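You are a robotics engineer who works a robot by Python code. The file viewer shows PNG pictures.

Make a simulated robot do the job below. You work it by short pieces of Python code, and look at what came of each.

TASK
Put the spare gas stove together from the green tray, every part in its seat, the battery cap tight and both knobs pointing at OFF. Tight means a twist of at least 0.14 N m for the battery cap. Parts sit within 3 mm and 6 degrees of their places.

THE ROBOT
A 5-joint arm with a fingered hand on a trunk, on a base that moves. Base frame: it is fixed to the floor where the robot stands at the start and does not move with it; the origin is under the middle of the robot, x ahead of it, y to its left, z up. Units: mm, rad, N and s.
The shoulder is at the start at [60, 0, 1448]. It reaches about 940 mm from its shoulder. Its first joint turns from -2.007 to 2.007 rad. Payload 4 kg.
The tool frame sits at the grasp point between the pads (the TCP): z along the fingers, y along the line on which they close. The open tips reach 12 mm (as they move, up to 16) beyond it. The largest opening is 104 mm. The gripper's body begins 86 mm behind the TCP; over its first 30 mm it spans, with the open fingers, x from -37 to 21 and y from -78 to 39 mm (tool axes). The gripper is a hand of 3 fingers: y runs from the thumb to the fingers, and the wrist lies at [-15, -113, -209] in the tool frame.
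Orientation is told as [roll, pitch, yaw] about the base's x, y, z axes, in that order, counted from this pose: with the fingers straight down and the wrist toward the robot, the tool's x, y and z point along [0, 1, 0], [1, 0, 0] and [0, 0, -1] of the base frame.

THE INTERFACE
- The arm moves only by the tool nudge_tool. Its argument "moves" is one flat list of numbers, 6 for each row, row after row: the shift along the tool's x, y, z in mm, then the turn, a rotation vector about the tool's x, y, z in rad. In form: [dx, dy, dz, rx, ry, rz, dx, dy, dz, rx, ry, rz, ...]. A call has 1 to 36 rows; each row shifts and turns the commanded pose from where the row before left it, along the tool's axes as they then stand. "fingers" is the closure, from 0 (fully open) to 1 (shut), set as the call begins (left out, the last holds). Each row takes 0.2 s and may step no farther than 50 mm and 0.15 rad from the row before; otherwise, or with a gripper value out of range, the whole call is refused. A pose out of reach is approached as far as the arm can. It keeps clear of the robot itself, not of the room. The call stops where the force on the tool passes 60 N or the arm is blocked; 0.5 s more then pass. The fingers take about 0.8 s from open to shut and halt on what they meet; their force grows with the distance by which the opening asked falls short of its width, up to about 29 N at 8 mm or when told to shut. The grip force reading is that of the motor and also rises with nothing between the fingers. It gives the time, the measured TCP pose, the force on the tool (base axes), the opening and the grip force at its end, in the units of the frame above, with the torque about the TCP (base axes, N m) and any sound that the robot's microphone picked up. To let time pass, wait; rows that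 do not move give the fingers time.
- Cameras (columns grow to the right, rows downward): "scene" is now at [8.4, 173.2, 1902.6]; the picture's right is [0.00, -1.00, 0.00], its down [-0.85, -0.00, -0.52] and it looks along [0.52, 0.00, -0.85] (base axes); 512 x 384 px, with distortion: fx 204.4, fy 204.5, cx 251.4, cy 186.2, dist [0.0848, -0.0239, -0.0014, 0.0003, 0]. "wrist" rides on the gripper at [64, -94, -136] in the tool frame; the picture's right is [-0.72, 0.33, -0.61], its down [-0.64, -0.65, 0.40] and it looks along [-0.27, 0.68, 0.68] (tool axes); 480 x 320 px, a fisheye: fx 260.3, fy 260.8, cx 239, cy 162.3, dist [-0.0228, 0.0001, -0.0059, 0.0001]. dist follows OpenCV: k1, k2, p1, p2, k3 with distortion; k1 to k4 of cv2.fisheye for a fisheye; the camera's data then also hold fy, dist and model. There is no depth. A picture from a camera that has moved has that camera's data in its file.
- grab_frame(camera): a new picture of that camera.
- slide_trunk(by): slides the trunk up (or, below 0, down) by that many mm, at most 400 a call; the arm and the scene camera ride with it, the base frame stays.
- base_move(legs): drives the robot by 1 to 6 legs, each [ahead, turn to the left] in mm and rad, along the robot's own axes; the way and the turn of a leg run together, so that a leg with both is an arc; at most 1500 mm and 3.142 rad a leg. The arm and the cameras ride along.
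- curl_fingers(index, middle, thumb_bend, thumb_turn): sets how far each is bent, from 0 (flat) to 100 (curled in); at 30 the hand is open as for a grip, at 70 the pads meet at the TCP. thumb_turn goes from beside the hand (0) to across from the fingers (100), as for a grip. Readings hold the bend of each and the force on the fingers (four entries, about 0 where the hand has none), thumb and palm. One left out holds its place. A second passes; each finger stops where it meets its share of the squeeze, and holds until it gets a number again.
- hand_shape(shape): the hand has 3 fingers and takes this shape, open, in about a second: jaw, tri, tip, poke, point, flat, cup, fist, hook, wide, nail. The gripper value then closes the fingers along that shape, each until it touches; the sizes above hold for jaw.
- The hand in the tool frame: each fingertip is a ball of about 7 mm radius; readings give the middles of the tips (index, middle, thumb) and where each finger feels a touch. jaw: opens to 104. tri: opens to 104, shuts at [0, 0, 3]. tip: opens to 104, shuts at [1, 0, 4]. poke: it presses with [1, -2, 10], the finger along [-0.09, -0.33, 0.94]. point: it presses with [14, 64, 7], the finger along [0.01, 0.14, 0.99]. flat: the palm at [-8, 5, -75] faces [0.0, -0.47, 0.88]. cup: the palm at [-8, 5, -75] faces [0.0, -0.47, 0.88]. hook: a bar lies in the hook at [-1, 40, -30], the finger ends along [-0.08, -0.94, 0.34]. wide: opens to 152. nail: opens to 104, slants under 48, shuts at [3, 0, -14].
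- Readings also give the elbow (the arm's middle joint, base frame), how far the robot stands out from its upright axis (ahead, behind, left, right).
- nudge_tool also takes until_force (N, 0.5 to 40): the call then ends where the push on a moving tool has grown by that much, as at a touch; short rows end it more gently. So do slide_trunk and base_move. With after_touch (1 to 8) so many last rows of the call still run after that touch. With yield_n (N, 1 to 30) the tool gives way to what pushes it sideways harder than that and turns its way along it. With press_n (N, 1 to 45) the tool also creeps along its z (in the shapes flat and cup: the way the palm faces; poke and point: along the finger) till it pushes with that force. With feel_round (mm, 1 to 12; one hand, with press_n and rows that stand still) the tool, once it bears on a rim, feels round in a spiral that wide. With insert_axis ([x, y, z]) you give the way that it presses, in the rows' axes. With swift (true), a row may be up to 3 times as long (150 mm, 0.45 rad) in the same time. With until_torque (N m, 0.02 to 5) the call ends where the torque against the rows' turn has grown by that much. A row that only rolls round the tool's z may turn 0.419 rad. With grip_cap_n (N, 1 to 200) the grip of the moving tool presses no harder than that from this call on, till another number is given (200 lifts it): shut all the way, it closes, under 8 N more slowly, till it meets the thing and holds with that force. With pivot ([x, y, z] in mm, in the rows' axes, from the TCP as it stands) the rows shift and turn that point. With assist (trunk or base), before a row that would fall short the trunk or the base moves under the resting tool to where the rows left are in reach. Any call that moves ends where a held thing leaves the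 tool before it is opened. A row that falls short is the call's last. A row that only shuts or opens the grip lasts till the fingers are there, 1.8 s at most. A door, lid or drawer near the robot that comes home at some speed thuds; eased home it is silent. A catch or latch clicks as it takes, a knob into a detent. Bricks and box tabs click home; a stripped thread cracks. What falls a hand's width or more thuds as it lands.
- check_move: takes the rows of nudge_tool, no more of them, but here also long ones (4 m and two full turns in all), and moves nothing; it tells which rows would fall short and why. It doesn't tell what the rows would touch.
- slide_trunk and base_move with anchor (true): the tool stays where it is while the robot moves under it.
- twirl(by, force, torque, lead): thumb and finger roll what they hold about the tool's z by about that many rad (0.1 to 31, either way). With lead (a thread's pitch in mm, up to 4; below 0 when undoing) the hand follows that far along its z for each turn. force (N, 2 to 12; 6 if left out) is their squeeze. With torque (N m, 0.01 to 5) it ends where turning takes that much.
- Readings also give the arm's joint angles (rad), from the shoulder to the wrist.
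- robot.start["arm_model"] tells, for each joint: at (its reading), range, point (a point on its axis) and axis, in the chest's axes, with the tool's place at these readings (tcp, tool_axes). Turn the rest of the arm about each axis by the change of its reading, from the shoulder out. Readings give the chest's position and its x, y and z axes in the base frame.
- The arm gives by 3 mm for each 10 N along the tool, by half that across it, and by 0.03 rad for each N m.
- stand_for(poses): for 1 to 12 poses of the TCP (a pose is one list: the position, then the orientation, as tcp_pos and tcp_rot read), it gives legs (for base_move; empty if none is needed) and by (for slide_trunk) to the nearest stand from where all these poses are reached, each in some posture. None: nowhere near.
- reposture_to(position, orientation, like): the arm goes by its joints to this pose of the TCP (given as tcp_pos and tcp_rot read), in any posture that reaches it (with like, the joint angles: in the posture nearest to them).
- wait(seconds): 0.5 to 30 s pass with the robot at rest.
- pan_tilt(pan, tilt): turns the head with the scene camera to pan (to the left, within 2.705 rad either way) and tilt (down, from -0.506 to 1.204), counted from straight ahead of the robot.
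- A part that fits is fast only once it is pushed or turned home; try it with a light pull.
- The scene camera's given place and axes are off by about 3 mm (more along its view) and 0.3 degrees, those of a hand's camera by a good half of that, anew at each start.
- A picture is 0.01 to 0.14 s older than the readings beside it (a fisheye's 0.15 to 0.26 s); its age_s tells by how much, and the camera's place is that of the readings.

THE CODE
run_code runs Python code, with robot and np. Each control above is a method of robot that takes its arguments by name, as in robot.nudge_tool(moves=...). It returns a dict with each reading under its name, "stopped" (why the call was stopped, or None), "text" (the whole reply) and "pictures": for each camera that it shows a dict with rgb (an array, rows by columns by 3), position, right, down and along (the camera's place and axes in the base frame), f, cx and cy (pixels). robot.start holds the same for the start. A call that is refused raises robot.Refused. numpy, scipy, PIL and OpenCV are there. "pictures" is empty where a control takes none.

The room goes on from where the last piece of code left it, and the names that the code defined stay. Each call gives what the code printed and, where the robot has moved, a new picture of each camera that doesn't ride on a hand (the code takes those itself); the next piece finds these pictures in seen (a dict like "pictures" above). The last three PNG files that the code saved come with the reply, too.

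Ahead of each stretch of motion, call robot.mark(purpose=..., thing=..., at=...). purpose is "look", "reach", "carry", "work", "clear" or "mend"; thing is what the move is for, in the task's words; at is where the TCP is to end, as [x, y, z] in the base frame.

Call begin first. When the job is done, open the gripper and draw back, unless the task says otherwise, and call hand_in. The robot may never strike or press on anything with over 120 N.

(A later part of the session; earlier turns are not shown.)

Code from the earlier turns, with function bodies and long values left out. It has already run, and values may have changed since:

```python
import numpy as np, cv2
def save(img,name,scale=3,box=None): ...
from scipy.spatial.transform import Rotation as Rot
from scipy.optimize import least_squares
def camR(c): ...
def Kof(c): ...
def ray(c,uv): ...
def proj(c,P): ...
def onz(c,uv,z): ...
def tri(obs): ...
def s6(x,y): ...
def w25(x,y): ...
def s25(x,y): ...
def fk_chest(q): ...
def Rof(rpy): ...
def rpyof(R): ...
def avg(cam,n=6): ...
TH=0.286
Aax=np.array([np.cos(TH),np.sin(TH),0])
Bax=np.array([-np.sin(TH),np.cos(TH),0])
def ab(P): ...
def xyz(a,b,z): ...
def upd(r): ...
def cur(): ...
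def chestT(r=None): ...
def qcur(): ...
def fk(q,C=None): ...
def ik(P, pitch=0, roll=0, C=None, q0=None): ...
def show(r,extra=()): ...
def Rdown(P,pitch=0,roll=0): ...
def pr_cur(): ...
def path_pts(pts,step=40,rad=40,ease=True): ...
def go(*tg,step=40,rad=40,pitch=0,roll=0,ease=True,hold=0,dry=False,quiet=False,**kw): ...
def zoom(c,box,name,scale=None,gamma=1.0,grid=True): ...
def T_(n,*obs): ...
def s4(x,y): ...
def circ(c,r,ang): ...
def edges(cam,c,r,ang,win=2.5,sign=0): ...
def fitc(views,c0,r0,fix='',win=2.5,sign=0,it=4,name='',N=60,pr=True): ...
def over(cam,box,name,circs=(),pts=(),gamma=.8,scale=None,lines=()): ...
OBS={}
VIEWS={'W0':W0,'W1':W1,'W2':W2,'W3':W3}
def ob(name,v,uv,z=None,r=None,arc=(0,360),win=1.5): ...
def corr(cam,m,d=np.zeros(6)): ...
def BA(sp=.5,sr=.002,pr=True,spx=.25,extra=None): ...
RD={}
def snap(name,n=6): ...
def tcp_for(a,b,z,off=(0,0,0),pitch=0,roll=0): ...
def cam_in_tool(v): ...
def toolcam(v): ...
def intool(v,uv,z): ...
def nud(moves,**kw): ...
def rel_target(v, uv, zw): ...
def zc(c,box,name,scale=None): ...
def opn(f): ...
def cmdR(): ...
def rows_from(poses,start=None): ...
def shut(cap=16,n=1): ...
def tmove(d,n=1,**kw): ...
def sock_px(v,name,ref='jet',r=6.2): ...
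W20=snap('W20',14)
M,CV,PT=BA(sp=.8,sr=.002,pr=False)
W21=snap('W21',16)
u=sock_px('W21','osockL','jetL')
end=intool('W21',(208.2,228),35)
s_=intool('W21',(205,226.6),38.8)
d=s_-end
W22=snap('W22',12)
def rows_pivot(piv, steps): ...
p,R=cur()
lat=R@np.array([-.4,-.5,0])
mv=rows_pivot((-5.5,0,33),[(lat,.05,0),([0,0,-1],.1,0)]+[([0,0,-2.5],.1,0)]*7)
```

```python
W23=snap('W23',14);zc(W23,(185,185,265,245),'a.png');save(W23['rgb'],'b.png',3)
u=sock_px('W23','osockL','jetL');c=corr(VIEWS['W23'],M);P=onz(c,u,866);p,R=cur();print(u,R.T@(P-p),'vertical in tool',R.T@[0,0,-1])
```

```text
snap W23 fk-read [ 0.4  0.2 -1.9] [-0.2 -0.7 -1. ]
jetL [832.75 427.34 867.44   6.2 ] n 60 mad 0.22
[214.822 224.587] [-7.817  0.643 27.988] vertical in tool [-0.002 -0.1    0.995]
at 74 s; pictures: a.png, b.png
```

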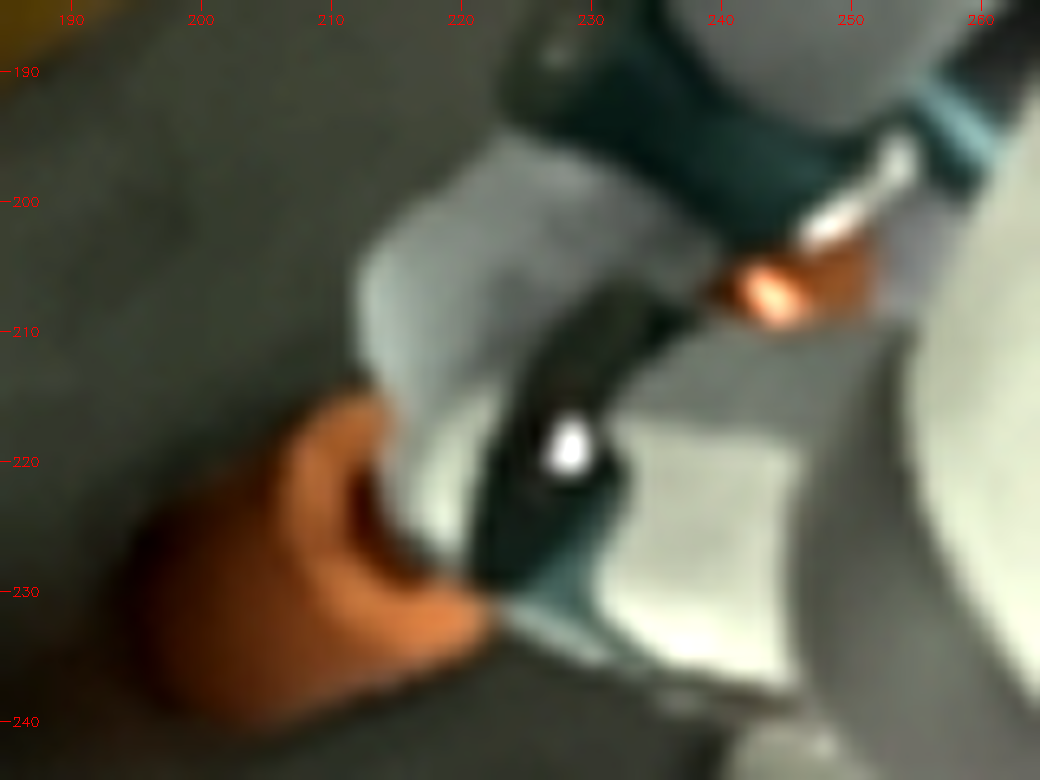

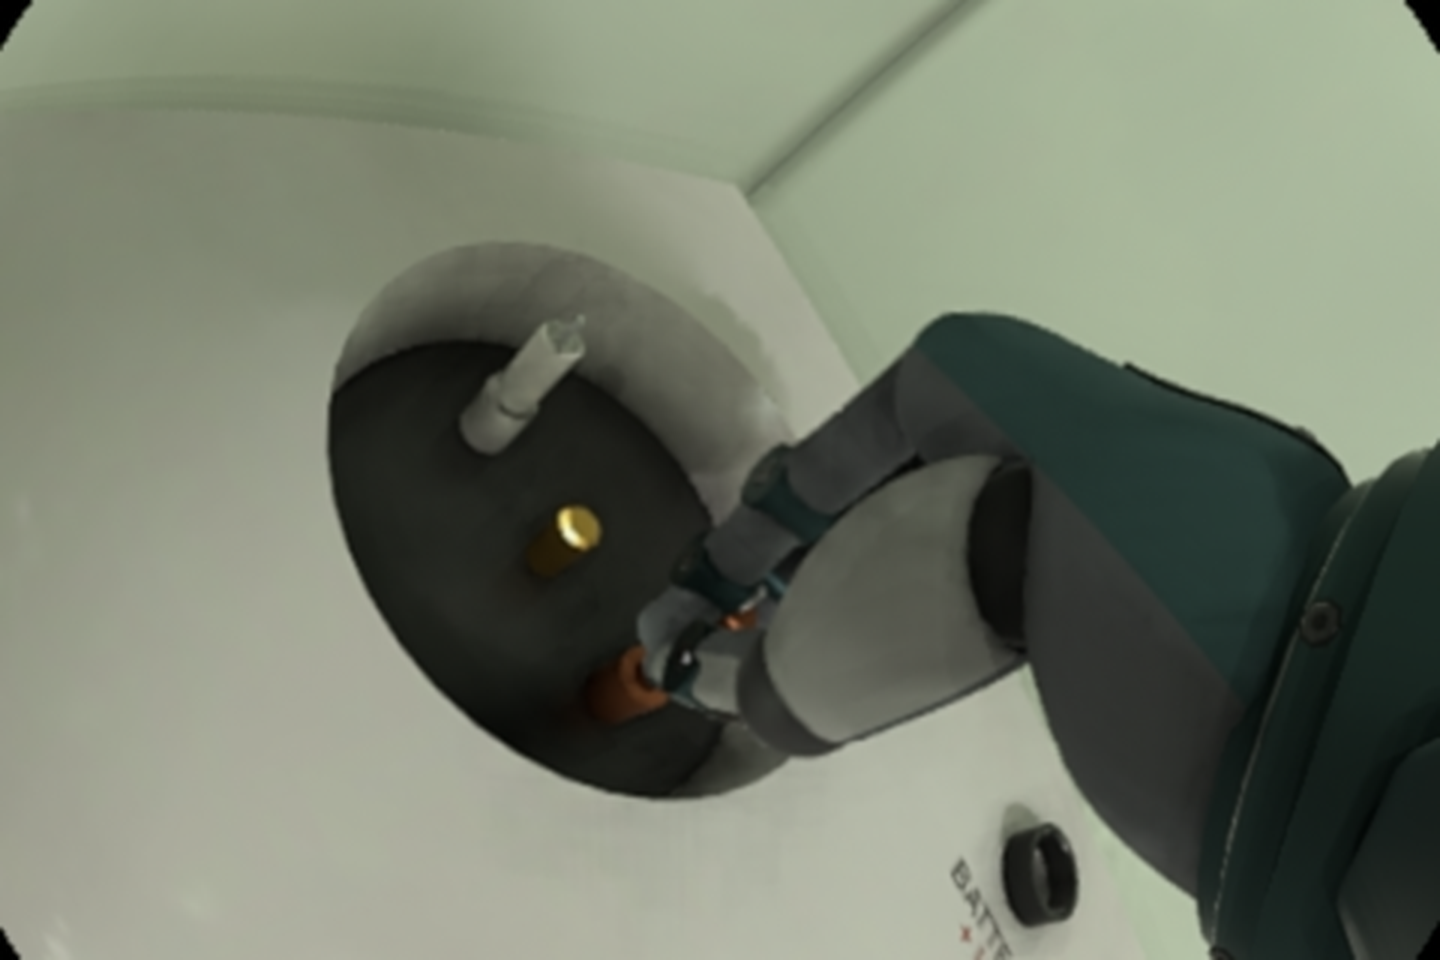

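```python
print(intool('W23',(244.5,202),-6.5),intool('W23',(253.5,196.5),-16))
robot.mark(purpose='mend',thing='second orange thermocouple pin',at=list(cur()[0]+[0,0,-9]))
p,R=cur();lat=R@np.array([-2.6,-2.0,0]);lat[2]=0
mv=rows_pivot((0,0,0),[(lat*.5+[0,0,.3],.1,0),(lat*.5,.1,0)]+[([0,0,-2],.1,0)]*7)
r=nud(mv,until_force=6)
W24=snap('W24',14);zc(W24,(185,185,265,245),'a.png')
u=sock_px('W24','osockL','jetL');c=corr(VIEWS['W24'],M);P=onz(c,u,866);p,R=cur();print(u,R.T@(P-p),'vertical in tool',R.T@[0,0,-1])
```

```text
[-4.074 10.137 -6.5  ] [ -3.735  10.955 -16.   ]
t 76.2 stop stopped in row 9: the force on the tool changed by as much as was asked; the commanded pose now lies on the row's line, as far along as the tool got | ab [824.3 386.2 884.9] rot [0.0, -0.1, 0.863] F [-1.9, -0.7, 1.6] T [0.04, -0.04, 0.01] gap 2.1 gf 16.0 ff [0.0, 11.9, 0.0, 0.1, 15.8, 0.0]
    touch [None, [-8.8, 7.9, 5.7], [-0.7, -1.5, 2.7]]
    joints allow a turn about the tool's z of [0.0, 0.0]
    heard snap
    stopped in row 9 the force on the tool changed by as much as was asked; the commanded pose now lies on the row's line, as far along as the tool got
snap W24 fk-read [-0.7  1.1 -0.8] [ 1.   0.8 -2.8]
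jetL [834.84 428.05 867.44   6.2 ] n 60 mad 0.23
[221.473 217.463] [-5.619  5.657 19.563] vertical in tool [-0.    -0.1    0.995]
at 76 s; pictures: scene, a.png
```

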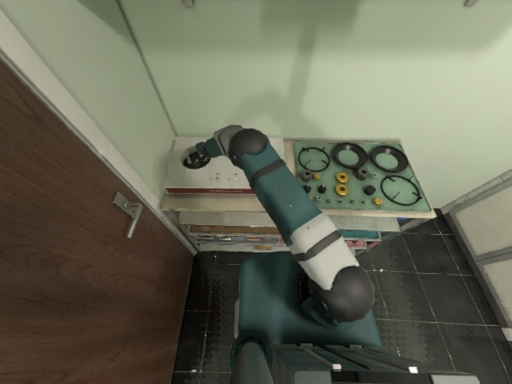

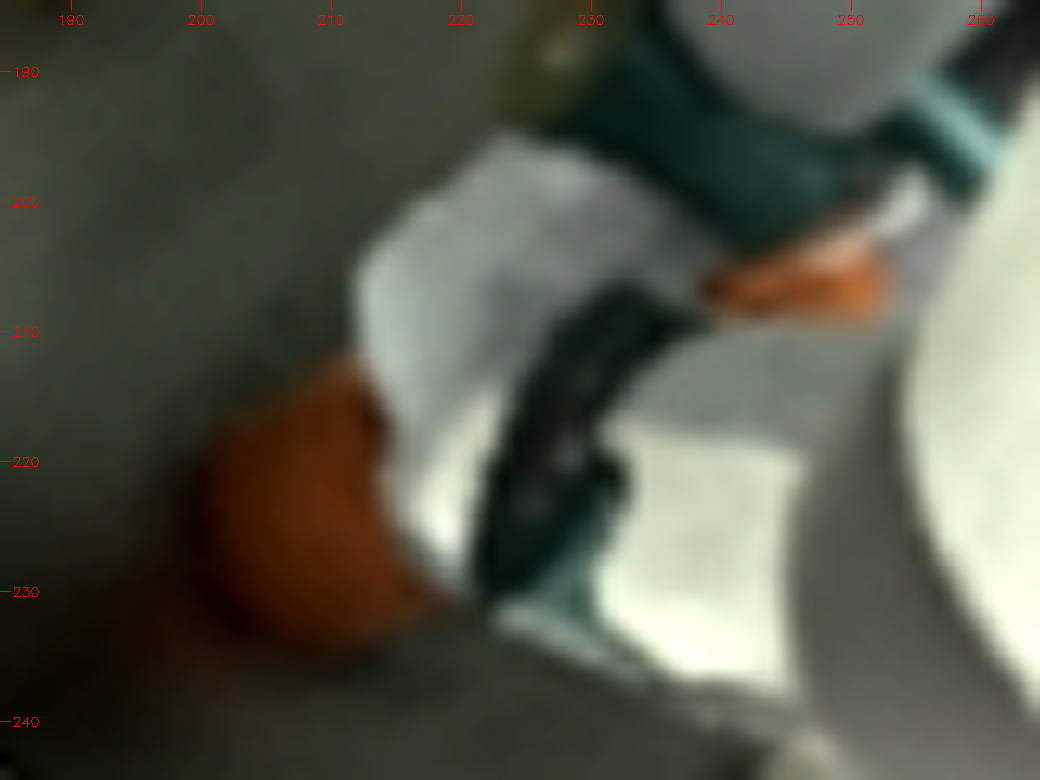

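```python
p,R=cur()
robot.mark(purpose='clear',thing='second orange thermocouple pin',at=list(p+[0,0,50]))
opn(.68)
tg=xyz(795,-160,965)
robot.mark(purpose='reach',thing='burner body and its steel tube',at=list(xyz(757,-125,855)))
go(p+[0,0,70],tg,step=48,rad=40)
W25=snap('W25',10)
save(W25['rgb'],'b.png',3)
u=proj(W25,xyz(757,-125,862));print(u)
zoom(W25,(int(u[0])-35,int(u[1])-35,int(u[0])+35,min(320,int(u[1])+35)),'a.png',gamma=.55);
```

```text
t 81.0 stop None | ab [ 793.5 -160.1  964.1] rot [0.003, 0.006, 0.022] F [-0.7, -0.4, 0.5] T [0.01, -0.01, 0.01] gap 32.8 gf 0.0 ff [0.0, 0.1, 0.0, 0.0, 0.0, 0.1]
    joints allow a turn about the tool's z of [0.0, 0.0]
   err [-1.4 -0.5 -0.9]
snap W25 fk-read [-0.4  2.4  0.3] [ 0.1 -0.9  1.6]
[126.663 259.896]
at 81 s; pictures: scene, b.png, a.png
```

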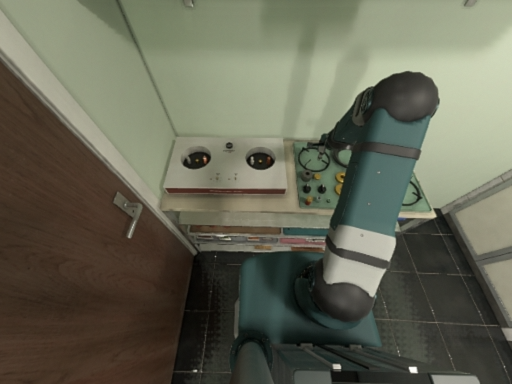

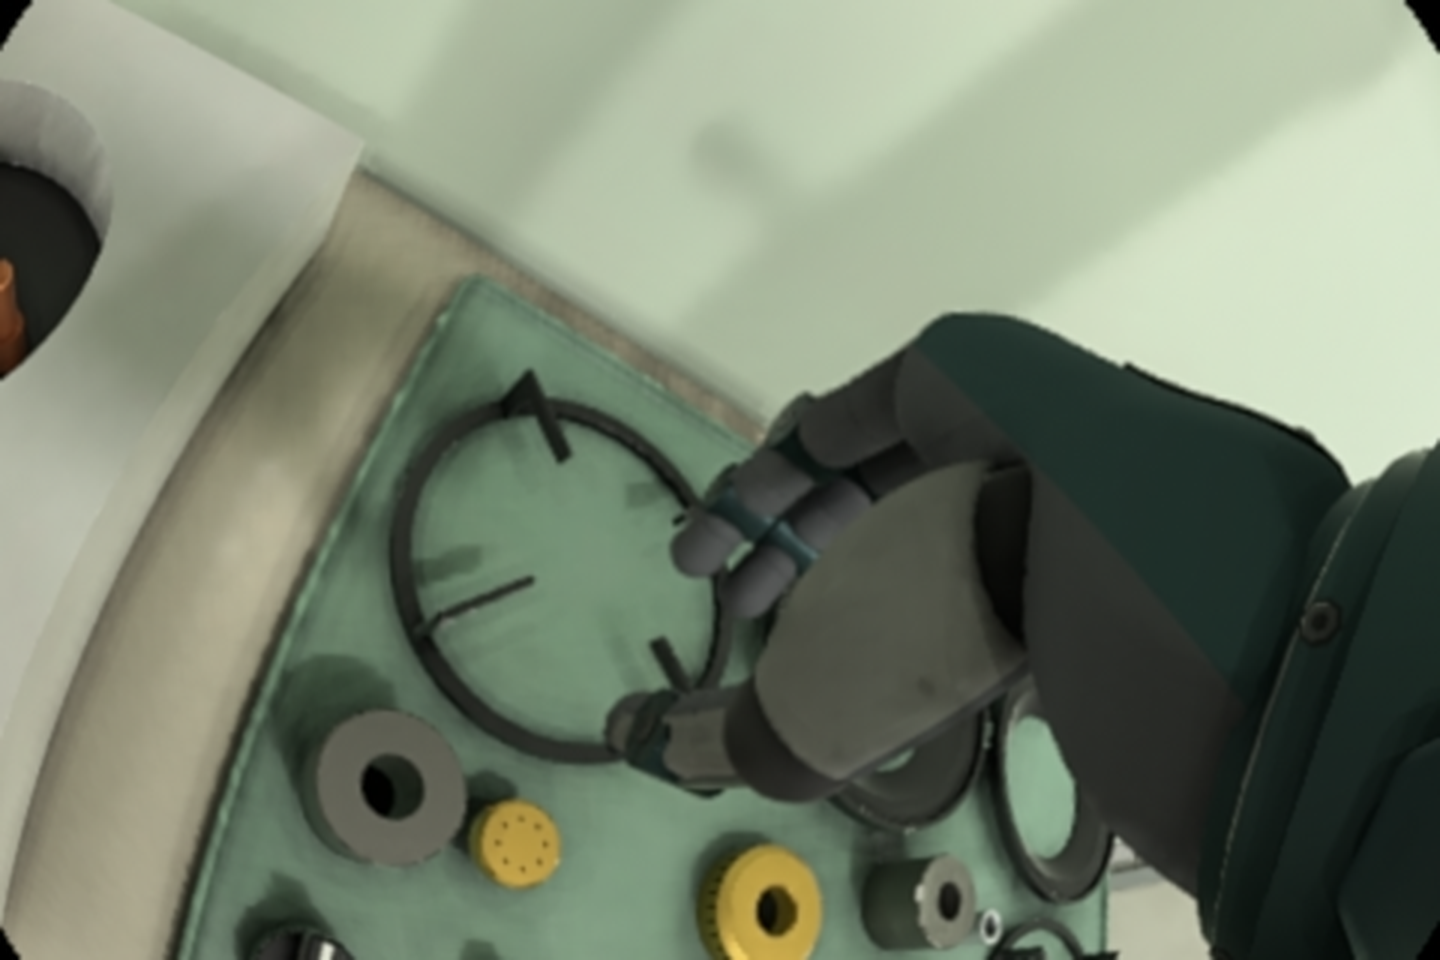

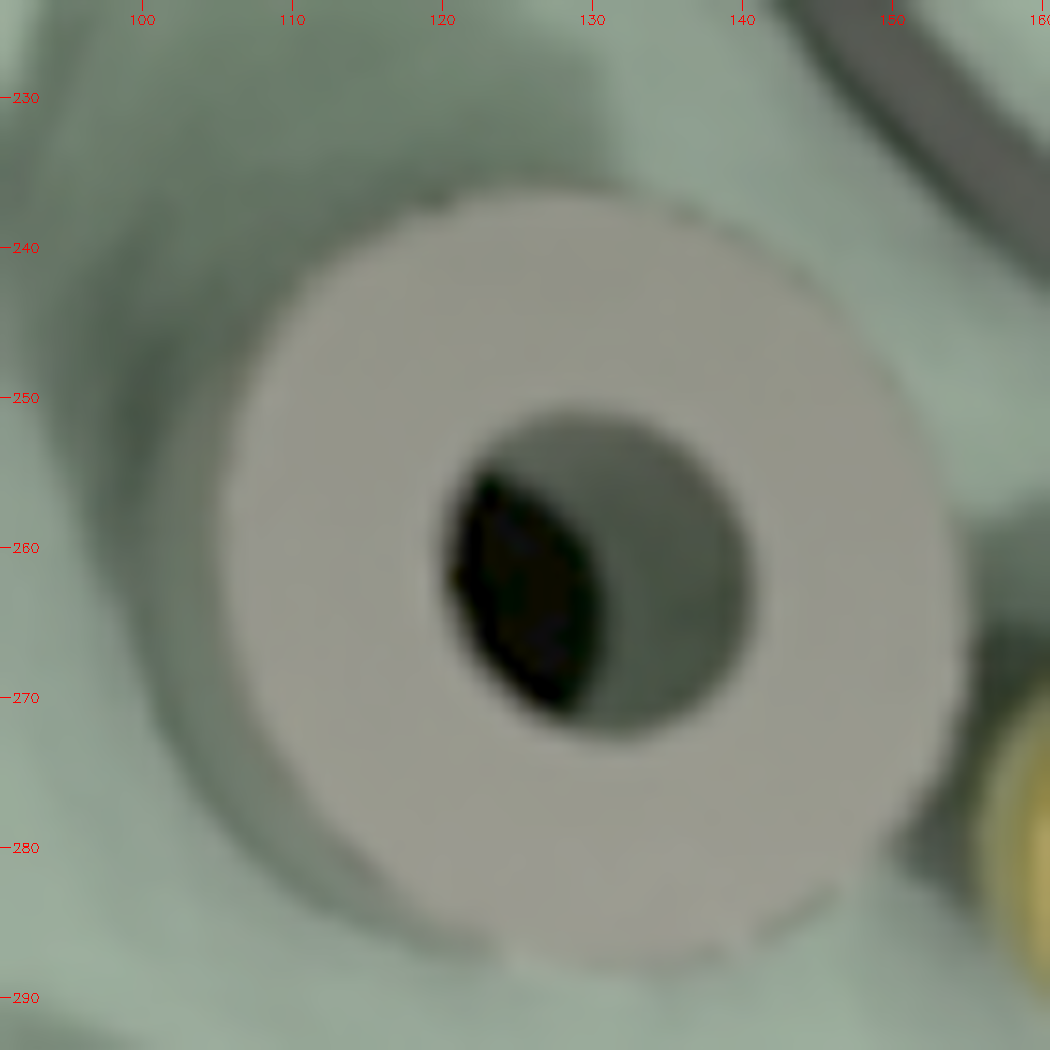

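```python
c=corr(VIEWS['W25'],M)
h=fitc([c],(754,-127,862),10.5,fix='z',win=3,name='bore top');ho=fitc([c],h[:3],26,fix='z',win=2,name='outer')
for z in (823,828,833): print(z,proj(c,circ((h[0],h[1],z),h[3],np.linspace(0,6.28,100)))[:,0].max())
ob('grey1','W25',proj(c,xyz(*h[:3])))
over(c,(95,225,165,295),'a.png',[h,ho,(h[0],h[1],823,h[3]),(h[0],h[1],823,ho[3])],gamma=.55)
# more points
for n,v,uv,z,r_ in [('ring1','W10',(149.5,160.4),845,11),('ring1','W14',(208.6,169),845,11),('ring1','W18',(84,160),845,11),('ring2','W10',(163.3,99),845,11),('ring2','W14',(218.7,113.5),845,11),('ring2','W18',(104,89),845,11),('ring2','W25',(258,302),845,11),
  ('grey2','W10',(243.3,97.4),862,10.7),('grey2','W18',(198.6,80.6),862,10.7),('grey2','W25',(316,298),862,10.7),('grey1','W14',(69.3,48.5),862,10.7),
  ('tube2','W10',(270,116.7),854,10),('tube2','W18',(233,100.7),854,10),('tube','W14',(74,206),854,10),('ycap1','W25',(172.7,281),845,4.),]:
    if n=='ycap1': ob(n,v,uv)
    else: ob(n,v,uv,z,r_,win=2)
ob('prong','W25',(177.5,193));ob('prong','W14',(116.5,11.3))
M,CV,PT=BA(sp=.8,sr=.002)
```

```text
bore top [ 756.64 -129.08  862.     10.15] n 60 mad 0.1
outer [ 756.82 -129.22  862.     24.54] n 58 mad 0.13
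823 130.59278857899125
828 131.75852202717851
833 132.96462497851252
ring1 W10 [ 0.3 -0.4] r 11.2
ring1 W14 [0.7 0.1] r 11.3
ring1 W18 [-0.4  0.4] r 11.0
ring2 W10 [ 0.2 -0.2] r 11.3
ring2 W14 [-0.2  1. ] r 11.0
ring2 W18 [0.1 0.6] r 11.1
ring2 W25 [0.5 1.2] r 11.2
grey2 W10 [-0.   0.4] r 9.8
grey2 W18 [-0.1  0.1] r 10.0
grey2 W25 [0.1 1.9] r 9.6
grey1 W14 [-0.3 -0.2] r 10.1
tube2 W10 [ 0.1 -1. ] r 8.5
tube2 W18 [-0.5 -1.6] r 8.2
tube W14 [ 0.2 -0.3] r 10.0
cost 34.1 mount [1.01 0.8  0.31] [-4.1  0.6  2.3]
  W0 [-0.32 -0.32 -0.03] [-1.5  1.2 -0.9]
  W1 [ 0.46 -0.23 -0.27] [ 0.  -0.4 -1.3]
  W2 [ 0.06 -0.23 -0.3 ] [-0.7  1.1 -0.9]
  W3 [ 0.78  0.42 -0.72] [ 1.3  0.1 -0.1]
  W4 [-1.11 -1.15  0.36] [-0.7  0.3 -0.9]
  W5 [ 0.  0. -0.] [-0. -0.  0.]
  W6 [-0.1   0.25 -0.27] [ 0.3  0.3 -0.2]
  W7 [0.44 0.38 0.48] [ 0.1 -0.9  0.6]
  W8 [-0. -0.  0.] [ 0. -0. -0.]
  W9 [0. 0. 0.] [-0. -0.  0.]
  W10 [-0.12  0.67 -0.14] [0.4 0.3 0.2]
  W11 [ 0.02  0.54 -0.38] [0.7 0.1 0.2]
  W12 [ 0.64 -0.72  0.28] [-0.8 -0.9 -0.4]
  W13 [0. 0. 0.] [ 0.  0. -0.]
  W14 [-0.58 -0.29  1.19] [-0.8 -1.9  1.1]
  W15 [-0.52 -0.43  0.01] [-0.3  0.4 -0.5]
  W16 [-0.15 -0.28 -0.22] [-0.3  0.4 -0.2]
  W17 [ 0.  0. -0.] [ 0.  0. -0.]
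  W18 [ 1.03  0.23 -0.53] [ 0.7 -0.5 -0. ]
  W19 [ 0.23 -0.74  0.67] [-1.  -0.4 -0.1]
  W20 [-0.01  0.32  0.27] [ 0.4 -0.2  0.3]
  W21 [ 0. -0. -0.] [0. 0. 0.]
  W22 [-0. -0. -0.] [ 0. -0. -0.]
  W23 [-0.  0.  0.] [ 0.  0. -0.]
  W24 [-0.  0.  0.] [-0. -0. -0.]
  W25 [-0.79  2.32 -0.2 ] [2.7 1.3 1.2]
   nub [ 612.7 -115.5  873.6] res 0.07
   tube [ 624.7 -163.6  853.3] res 0.32
   wpin1 [ 623.3 -213.7  866.7] res 0.6
   wsock [830.6 146.7 865.2] res 0.11
   jet [830.1 104.7 867.4] res 0.23
   osock [829.6  62.5 865.4] res 0.1
   opin1 [ 621.  -319.4  865.5] res 0.11
   opin2 [ 619.8 -372.5  864.9] res 0.17
   cap [ 676.4 -409.2  847.8] res 0.01
   ycap2 [ 614.8 -426.1  843.6] res 0.02
   grey1 [ 756.4 -127.   860.8] res 0.24
   k1mark [ 693.7 -120.4  854.8] res 0.13
   k2mark [ 692.  -192.3  854.5] res 0.21
   ycap1 [ 754.1 -179.6  843.7] res 0.34
   prong [ 847.3 -156.2  854.5] res 0.63
   elbow [ 821.8 -129.7  852.6] res 0.12
   wpin2 [ 621.9 -265.4  867. ] res 0.08
   wsockL [833.7 468.7 864.3] res 0.06
   jetL [833.  426.  867.2] res 0.07
   osockL [832.5 383.6 865.1] res 0.05
   ring1 [ 680.3 -285.   839.7] res 0.05
   ring2 [ 752.1 -302.8  839.6] res 0.12
   grey2 [ 766.5 -398.2  860.5] res 0.06
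   tube2 [ 754.8 -444.6  856.6] res 0.03
at 81 s; pictures: a.png
```

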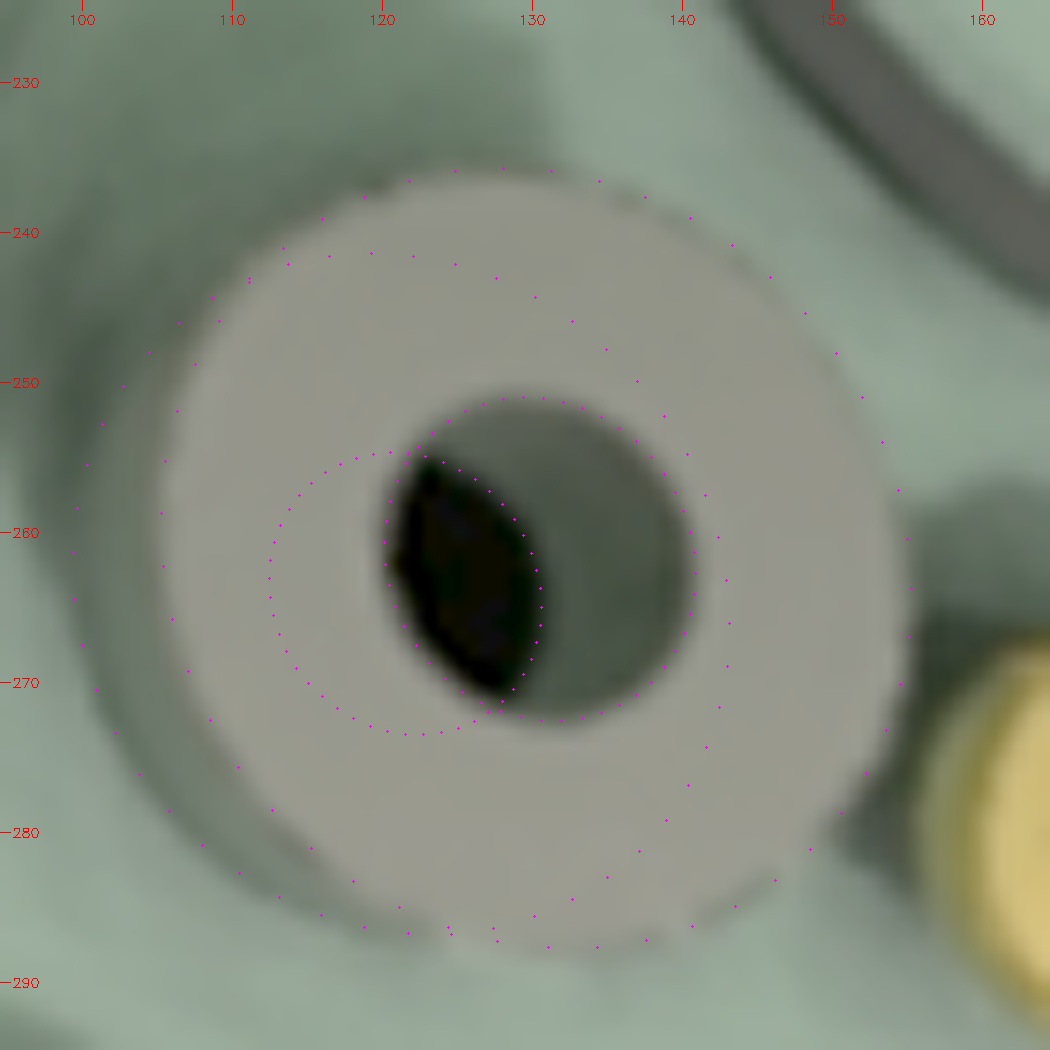

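```python
tg=tcp_for(624.7,-163.3,878,(-3,2,0))
robot.mark(purpose='reach',thing='steel mixing tube',at=list(tg+[0,0,-29]))
go(tg+[0,0,25],tg,step=45,rad=25,fingers=.64)
W26=snap('W26',8)
c=corr(VIEWS['W26'],M)
x=fitc([c],PT['tube'],9.7,fix='z',win=3,name='tube');xi=fitc([c],x[:3],6.7,fix='z',win=1.5,name='inner')
over(c,(150,170,270,270),'a.png',[x,xi]);
```

```text
t 82.8 stop None | ab [ 624.3 -157.5  876.9] rot [0.001, -0.004, -0.076] F [0.5, -0.1, 0.2] T [-0.02, 0.01, -0.01] gap 35.6 gf 0.0 ff [0.1, 0.1, 0.0, 0.0, 0.0, 0.0]
    joints allow a turn about the tool's z of [0.0, 0.0]
   err [-0.2  2.3 -1.1]
snap W26 fk-read [1.2 0.  1.1] [0.3 0.2 0.9]
tube [ 623.85 -163.23  853.34    8.35] n 43 mad 0.27
inner [ 623.94 -161.52  853.34    6.72] n 60 mad 0.13
at 83 s; pictures: scene, a.png
```

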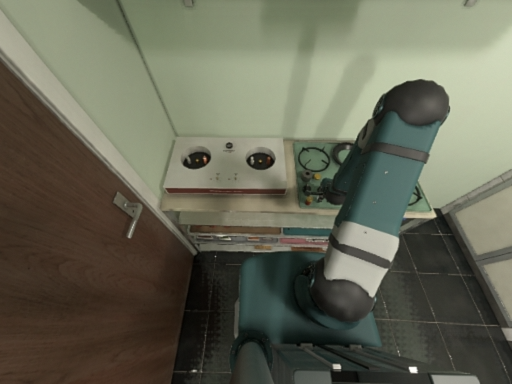

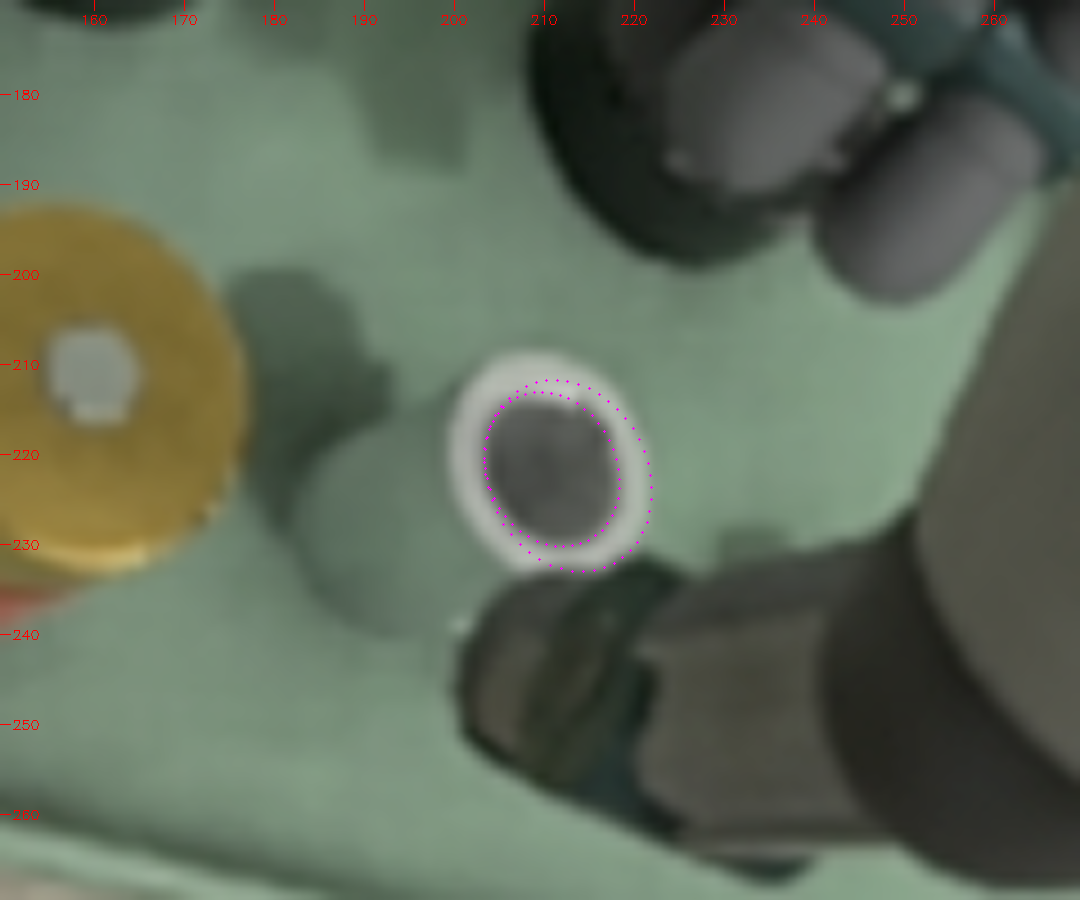

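```python
ob('tube','W26',proj(c,xyz(*xi[:3])))
tg=tcp_for(624,-161.8,848,(-3,2,0))
go(tg,step=18)
W27=snap('W27',8)
c=corr(VIEWS['W27'],M);xi=fitc([c],(624,-161.8,853.3),6.7,fix='zr',win=2.5,sign=1,name='inner');u=proj(c,xyz(*xi[:3]));pt=intool('W27',u,cur()[0][2]-853.3);print(u,pt)
over(c,(175,170,280,260),'a.png',[xi,(xi[0],xi[1],823,9.6)])
if np.hypot(pt[0]+3,pt[1]-2.3)<2.2:
    shut(14);W28=snap('W28',8);zc(W28,(175,170,280,260),'b.png')
```

```text
t 83.8 stop None | ab [ 622.9 -161.   849.7] rot [-0.001, -0.004, -0.076] F [-0.5, 0.0, 0.2] T [0.01, 0.0, 0.02] gap 35.6 gf 0.1 ff [0.1, 0.1, 0.1, 0.1, 0.0, 0.0]
    joints allow a turn about the tool's z of [0.0, 0.0]
   err [ 0.5 -2.7  1.7]
snap W27 fk-read [ 0.5  1.2 -0.6] [ 0.   2.1 -1.8]
inner [ 625.34 -164.14  853.3     6.7 ] n 60 mad 0.35
[233.45  209.156] [-0.881  1.808 -3.6  ]
t 85.1 stop None | ab [ 622.9 -160.9  849.8] rot [-0.001, -0.004, -0.076] F [-0.1, 0.1, -0.2] T [0.05, -0.01, 0.04] gap 12.3 gf 9.5 ff [1.7, 1.3, 0.1, 0.1, 2.6, 0.0]
    mean force [0.0, 0.0, 0.18]
    touch [[4.4, 7.3, 4.1], [-6.2, 5.6, 3.9], [0.1, -11.3, 3.1]]
    joints allow a turn about the tool's z of [0.0, 0.0]
   tips [[6.2, 13.7, 4.0], [-11.6, 8.7, 3.8], [0.0, -17.5, 3.0]]
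snap W28 fk-read [ 0.5  1.  -0.7] [ 0.   2.1 -1.9]
at 85 s; pictures: scene, a.png, b.png
```

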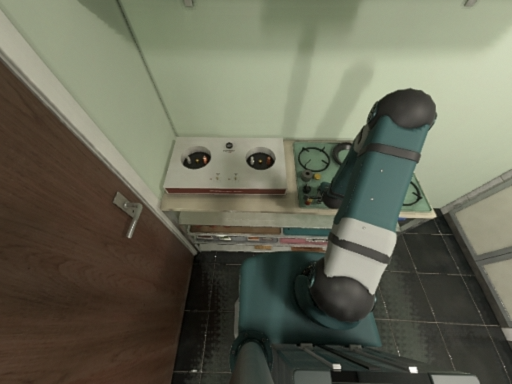

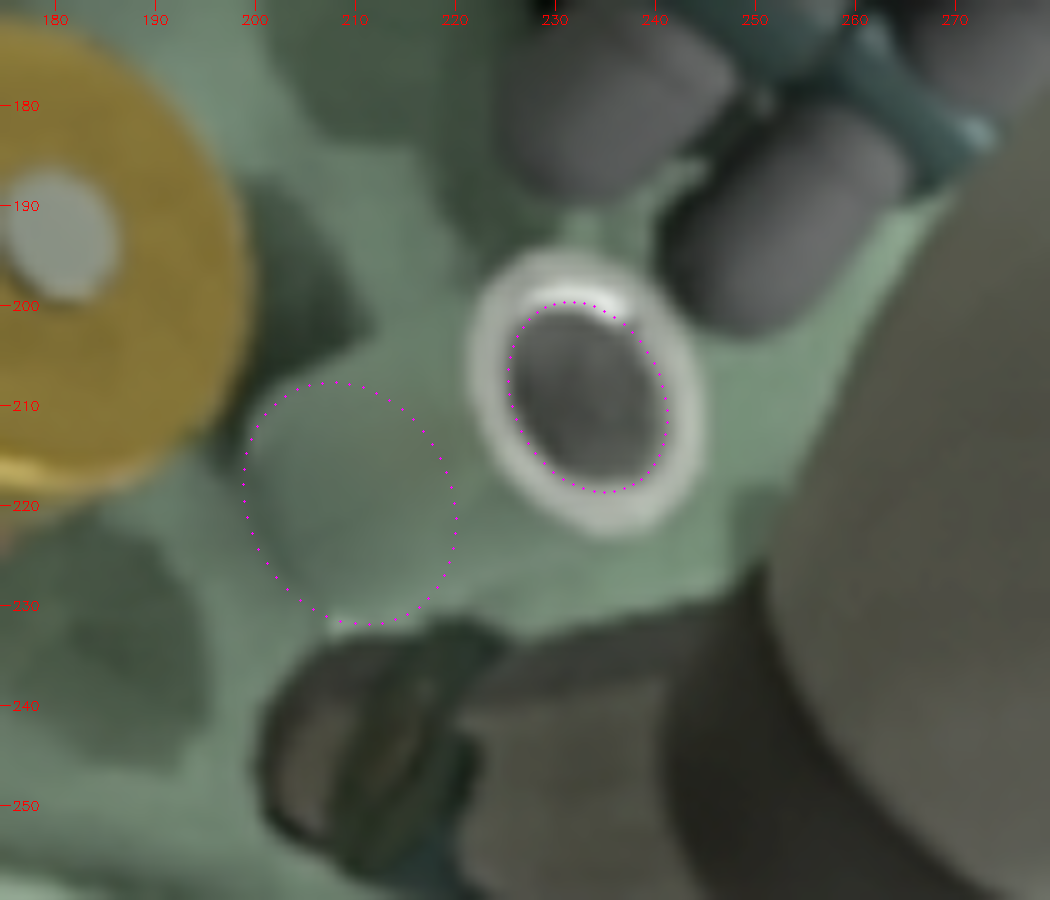

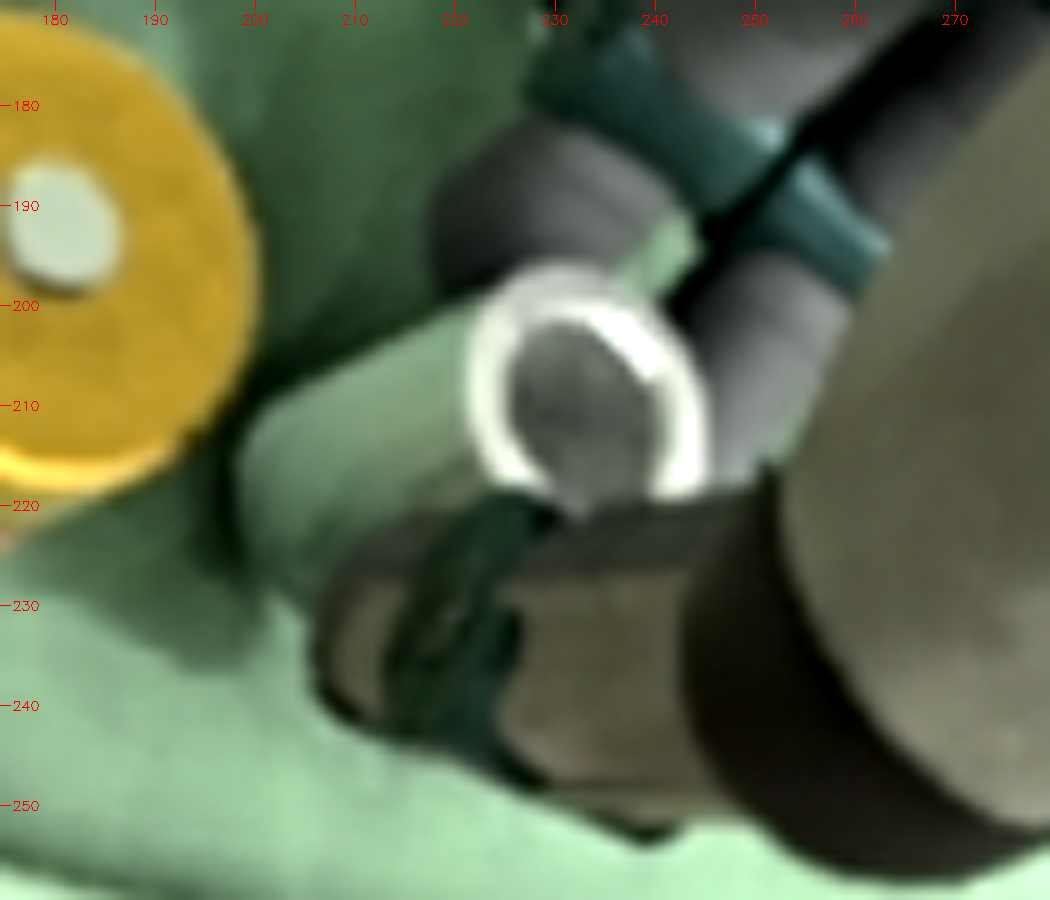

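```python
nud([0]*12)
p,R=cur();zb=p[2]-823
tg=tcp_for(830.1,104.7,867.4+9,(-2,2,zb))
robot.mark(purpose='carry',thing='steel mixing tube',at=list(tg+[0,0,-30]))
go(p+[0,0,95],xyz(740,-10,955),tg+[0,0,48],tg,step=45,rad=40)
W29=snap('W29',14)
save(W29['rgb'],'b.png',3)
zc(W29,(180,185,260,245),'a.png');
```

```text
t 86.0 stop None | ab [ 623.  -160.8  850.1] rot [-0.001, -0.004, -0.076] F [-0.4, 0.0, -0.5] T [0.01, -0.03, 0.01] gap 8.9 gf 11.5 ff [9.4, 3.3, 0.0, 0.0, 11.5, 0.0]
    mean force [0.06, 0.08, 0.23]
    touch [[4.4, 9.1, 4.3], [-7.6, 7.1, 3.8], [-0.2, -10.4, 3.2]]
    joints allow a turn about the tool's z of [0.0, 0.0]
t 89.1 stop None | ab [827.  107.5 904. ] rot [0.001, -0.003, 0.47] F [0.1, -0.8, -0.3] T [0.0, -0.03, 0.06] gap 8.9 gf 13.7 ff [11.7, 4.4, 0.0, 0.0, 14.3, 0.1]
    touch [[3.5, 9.4, 3.7], [-7.2, 6.4, 4.1], [0.3, -10.3, 2.8]]
    joints allow a turn about the tool's z of [0.0, 0.0]
   err [-1.1  0.9  0.5]
snap W29 fk-read [ 0.1  0.5 -1.7] [-0.7  1.8  1. ]
at 89 s; pictures: scene, b.png, a.png
```

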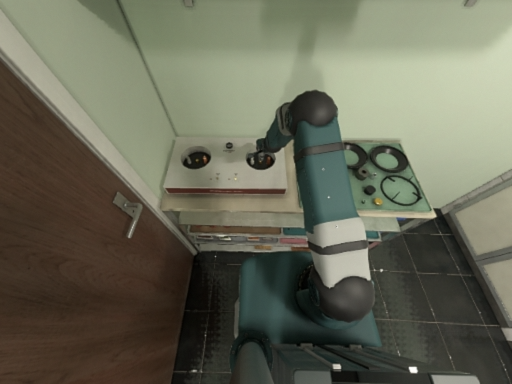

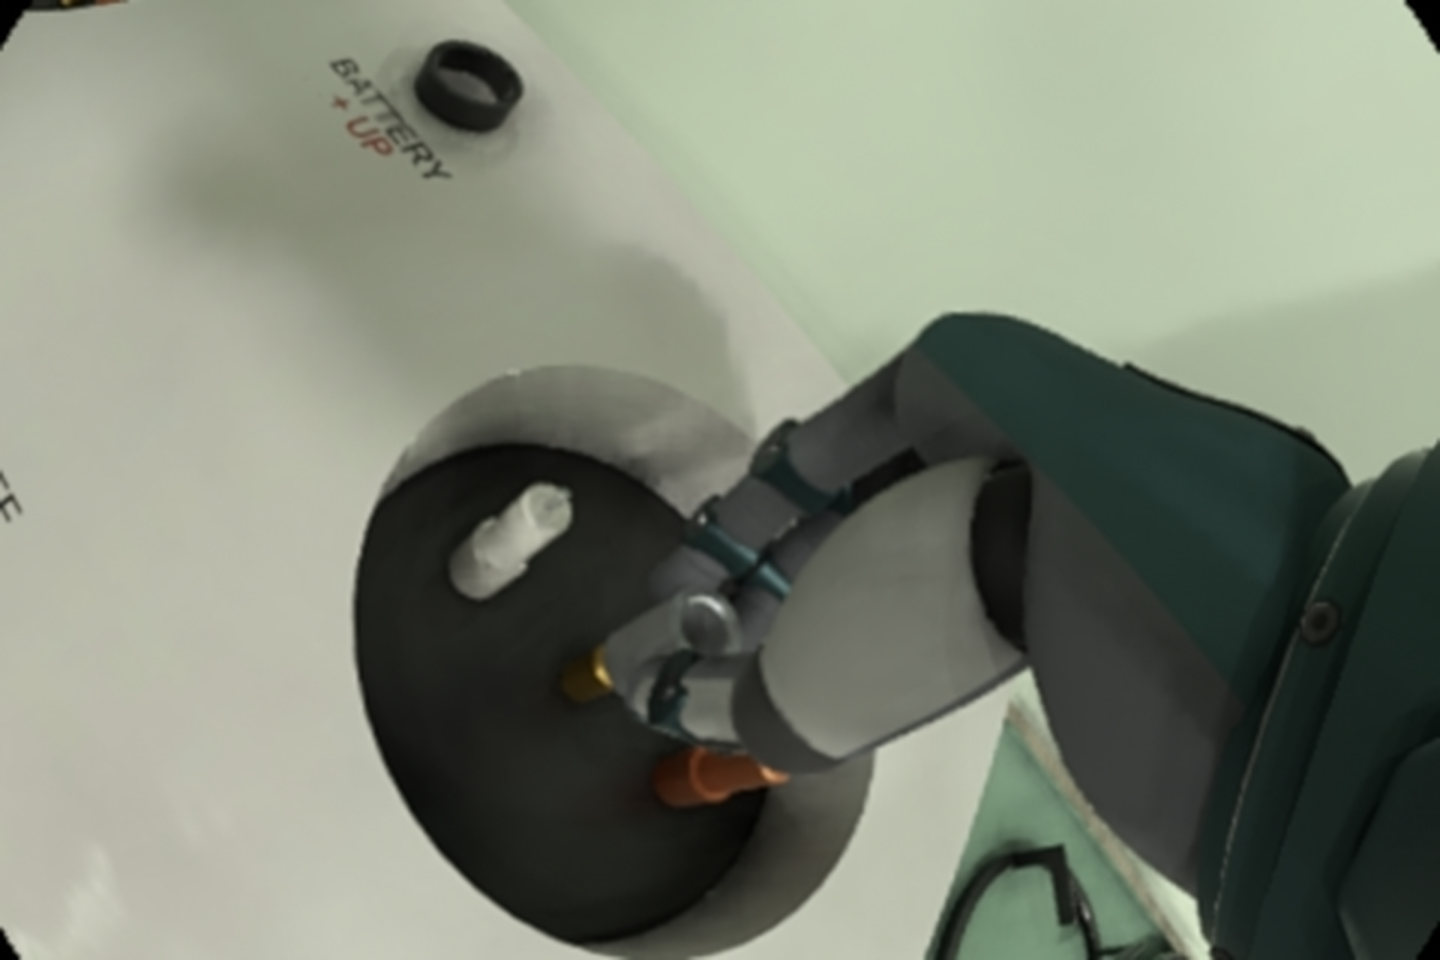

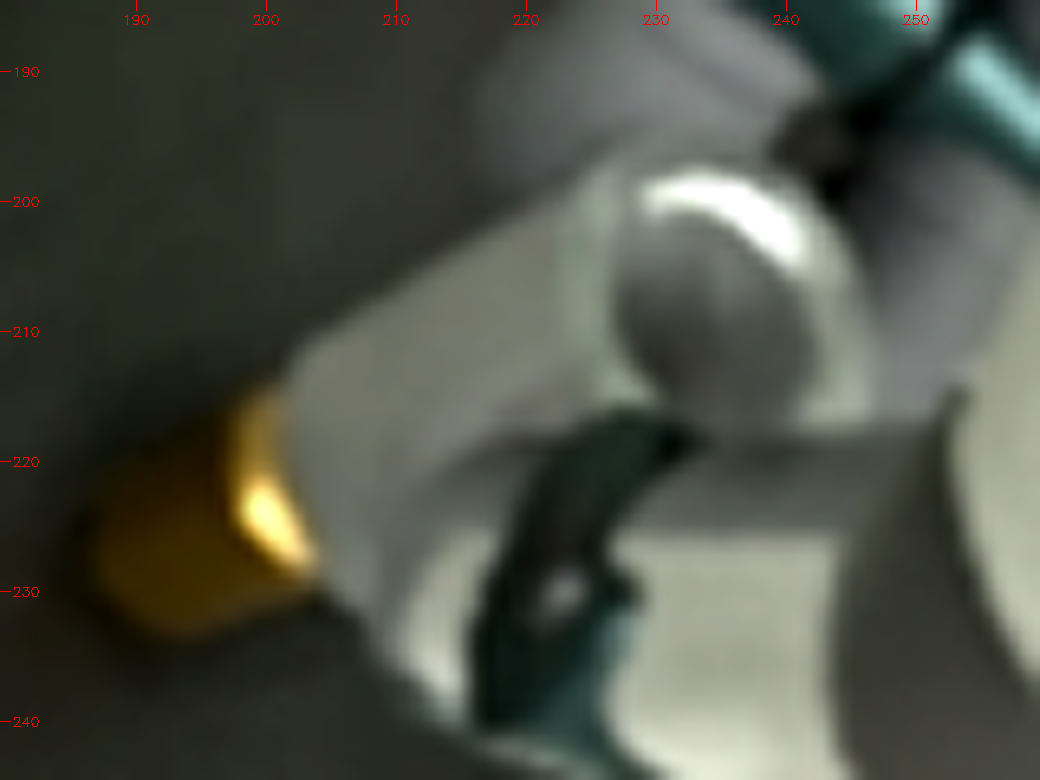

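```python
T2W=np.array([Bax,Aax,[0,0,-1.]]).T   # tool -> virtual bench axes (a = tool y, b = tool x, z = -tool z)
def vcam(v,level=True):
    c=toolcam(v); A=T2W
    if level:
        R=Rof(RD[v]['tcp_rot']); yaw=RD[v]['tcp_rot'][2]; A=Rot.from_euler('z',TH-yaw).as_matrix()@R
    c['position']=A@c['position']
    for k in('right','down','along'): c[k]=A@c[k]
    c.pop('_f',None);return c
rim=fitc([CV['W12'],(CV['W7'],120,300),CV['W2']],(830,105,892),75.4,win=3,name='rim')
flo=fitc([(CV['W12'],0,100),(CV['W6'],0,60),(CV['W2'],-40,40),(CV['W7'],0,50)],(830,105,848),75,win=4,name='floor')
over(CV['W12'],(60,80,290,300),'b.png',[rim,flo])
V=vcam('W29');zt=cur()[0][2]
tt=fitc([V],(1,-1.5,3.4),6.7,fix='zr',win=2.5,sign=1,name='tube top')
tb=fitc([(V,55,175)],(tt[0],tt[1],-27),9.6,fix='zr',win=2,name='tube bottom')
jt=fitc([(V,100,215)],(2,-2,867.4-zt),6.2,fix='zr',win=2.5,name='jet top')
rv=fitc([(V,30,260)],(2,-2,rim[2]-zt),rim[3],fix='r',win=4,name='rim')
over(V,(180,185,260,245),'a.png',[tt,tb,jt],[(rv[0],rv[1],867.4-zt)],gamma=.6);
```

```text
rim [829.85 104.58 892.58  75.07] n 130 mad 0.22
floor [829.76 105.65 848.33  73.4 ] n 188 mad 0.2
tube top [ 1.87 -1.97  3.4   6.7 ] n 43 mad 0.22
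tube bottom [ -0.26  -1.45 -27.     9.6 ] n 49 mad 0.25
jet top [  3.52  -1.51 -36.6    6.2 ] n 59 mad 0.13
rim [  3.03  -0.8  -10.34  75.07] n 54 mad 0.16
at 89 s; pictures: b.png, a.png
```

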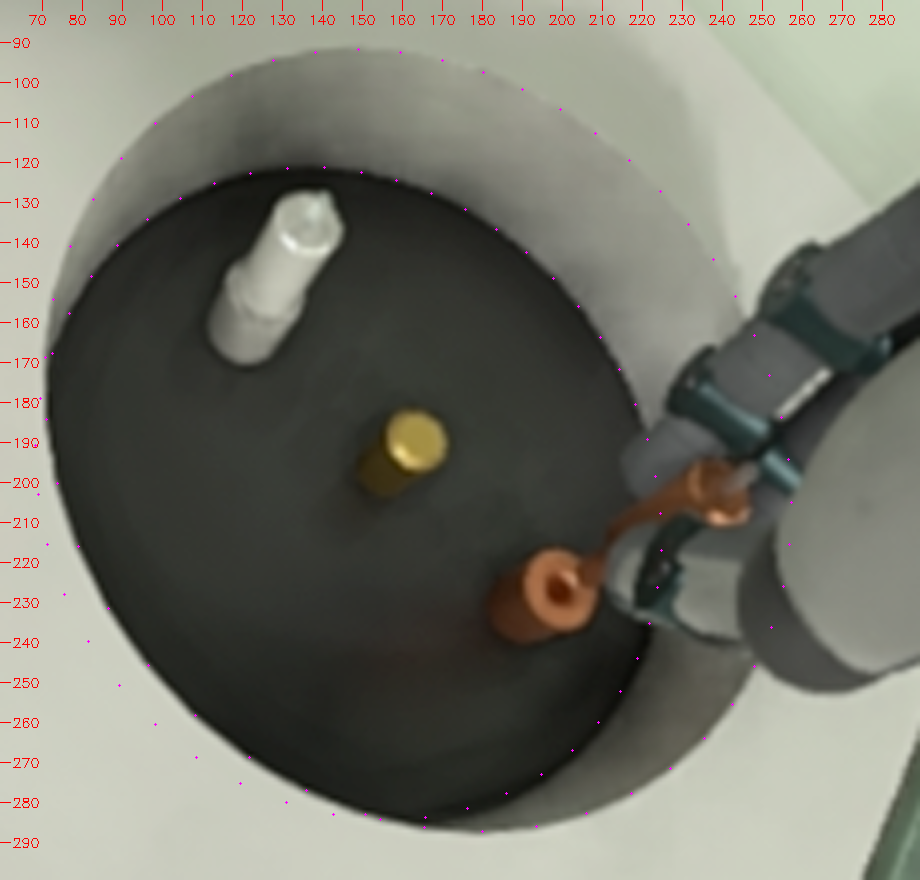

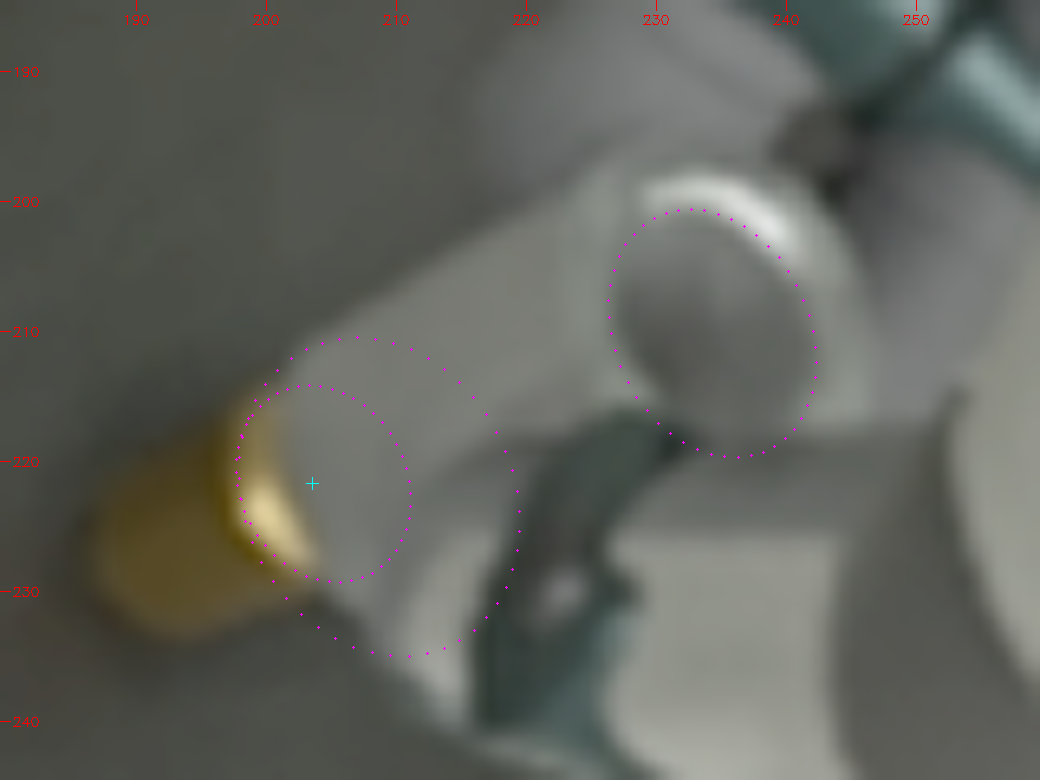

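```python
def fitpts(cam,pts,c0,r,fix='zr'):
    # circle from picked edge pixels
    x=np.r_[c0,r].astype(float);free=[i for i,k in enumerate('abzr') if k not in fix];an=np.linspace(0,2*np.pi,720);pts=np.array(pts,float)
    def res(y):
        z=x.copy();z[free]=y;Q=ab(onz(cam,pts,z[2]));return np.hypot(Q[:,0]-z[0],Q[:,1]-z[1])-z[3]
    s=least_squares(res,x[free]);x[free]=s.x;print('fitpts',x.round(2),s.fun.round(1));return x
tb=fitpts(V,[(202.6,211.2),(201.2,215),(201.4,219),(202.4,223.5),(204.2,228),(206,230.3)],(2,-2,-27),9.6)
jt=fitc([(V,100,215)],(3,-1,-35.6),6.2,fix='zr',win=1.5,name='jet top')
over(V,(180,185,260,245),'a.png',[tt,tb,jt],gamma=.6);
```

```text
fitpts [  2.92  -2.69 -27.     9.6 ] [ 0.5  0.1 -0.4 -0.5  0.2  0.5]
jet top [  3.    -1.12 -35.6    6.2 ] n 59 mad 0.12
at 89 s; pictures: a.png
```

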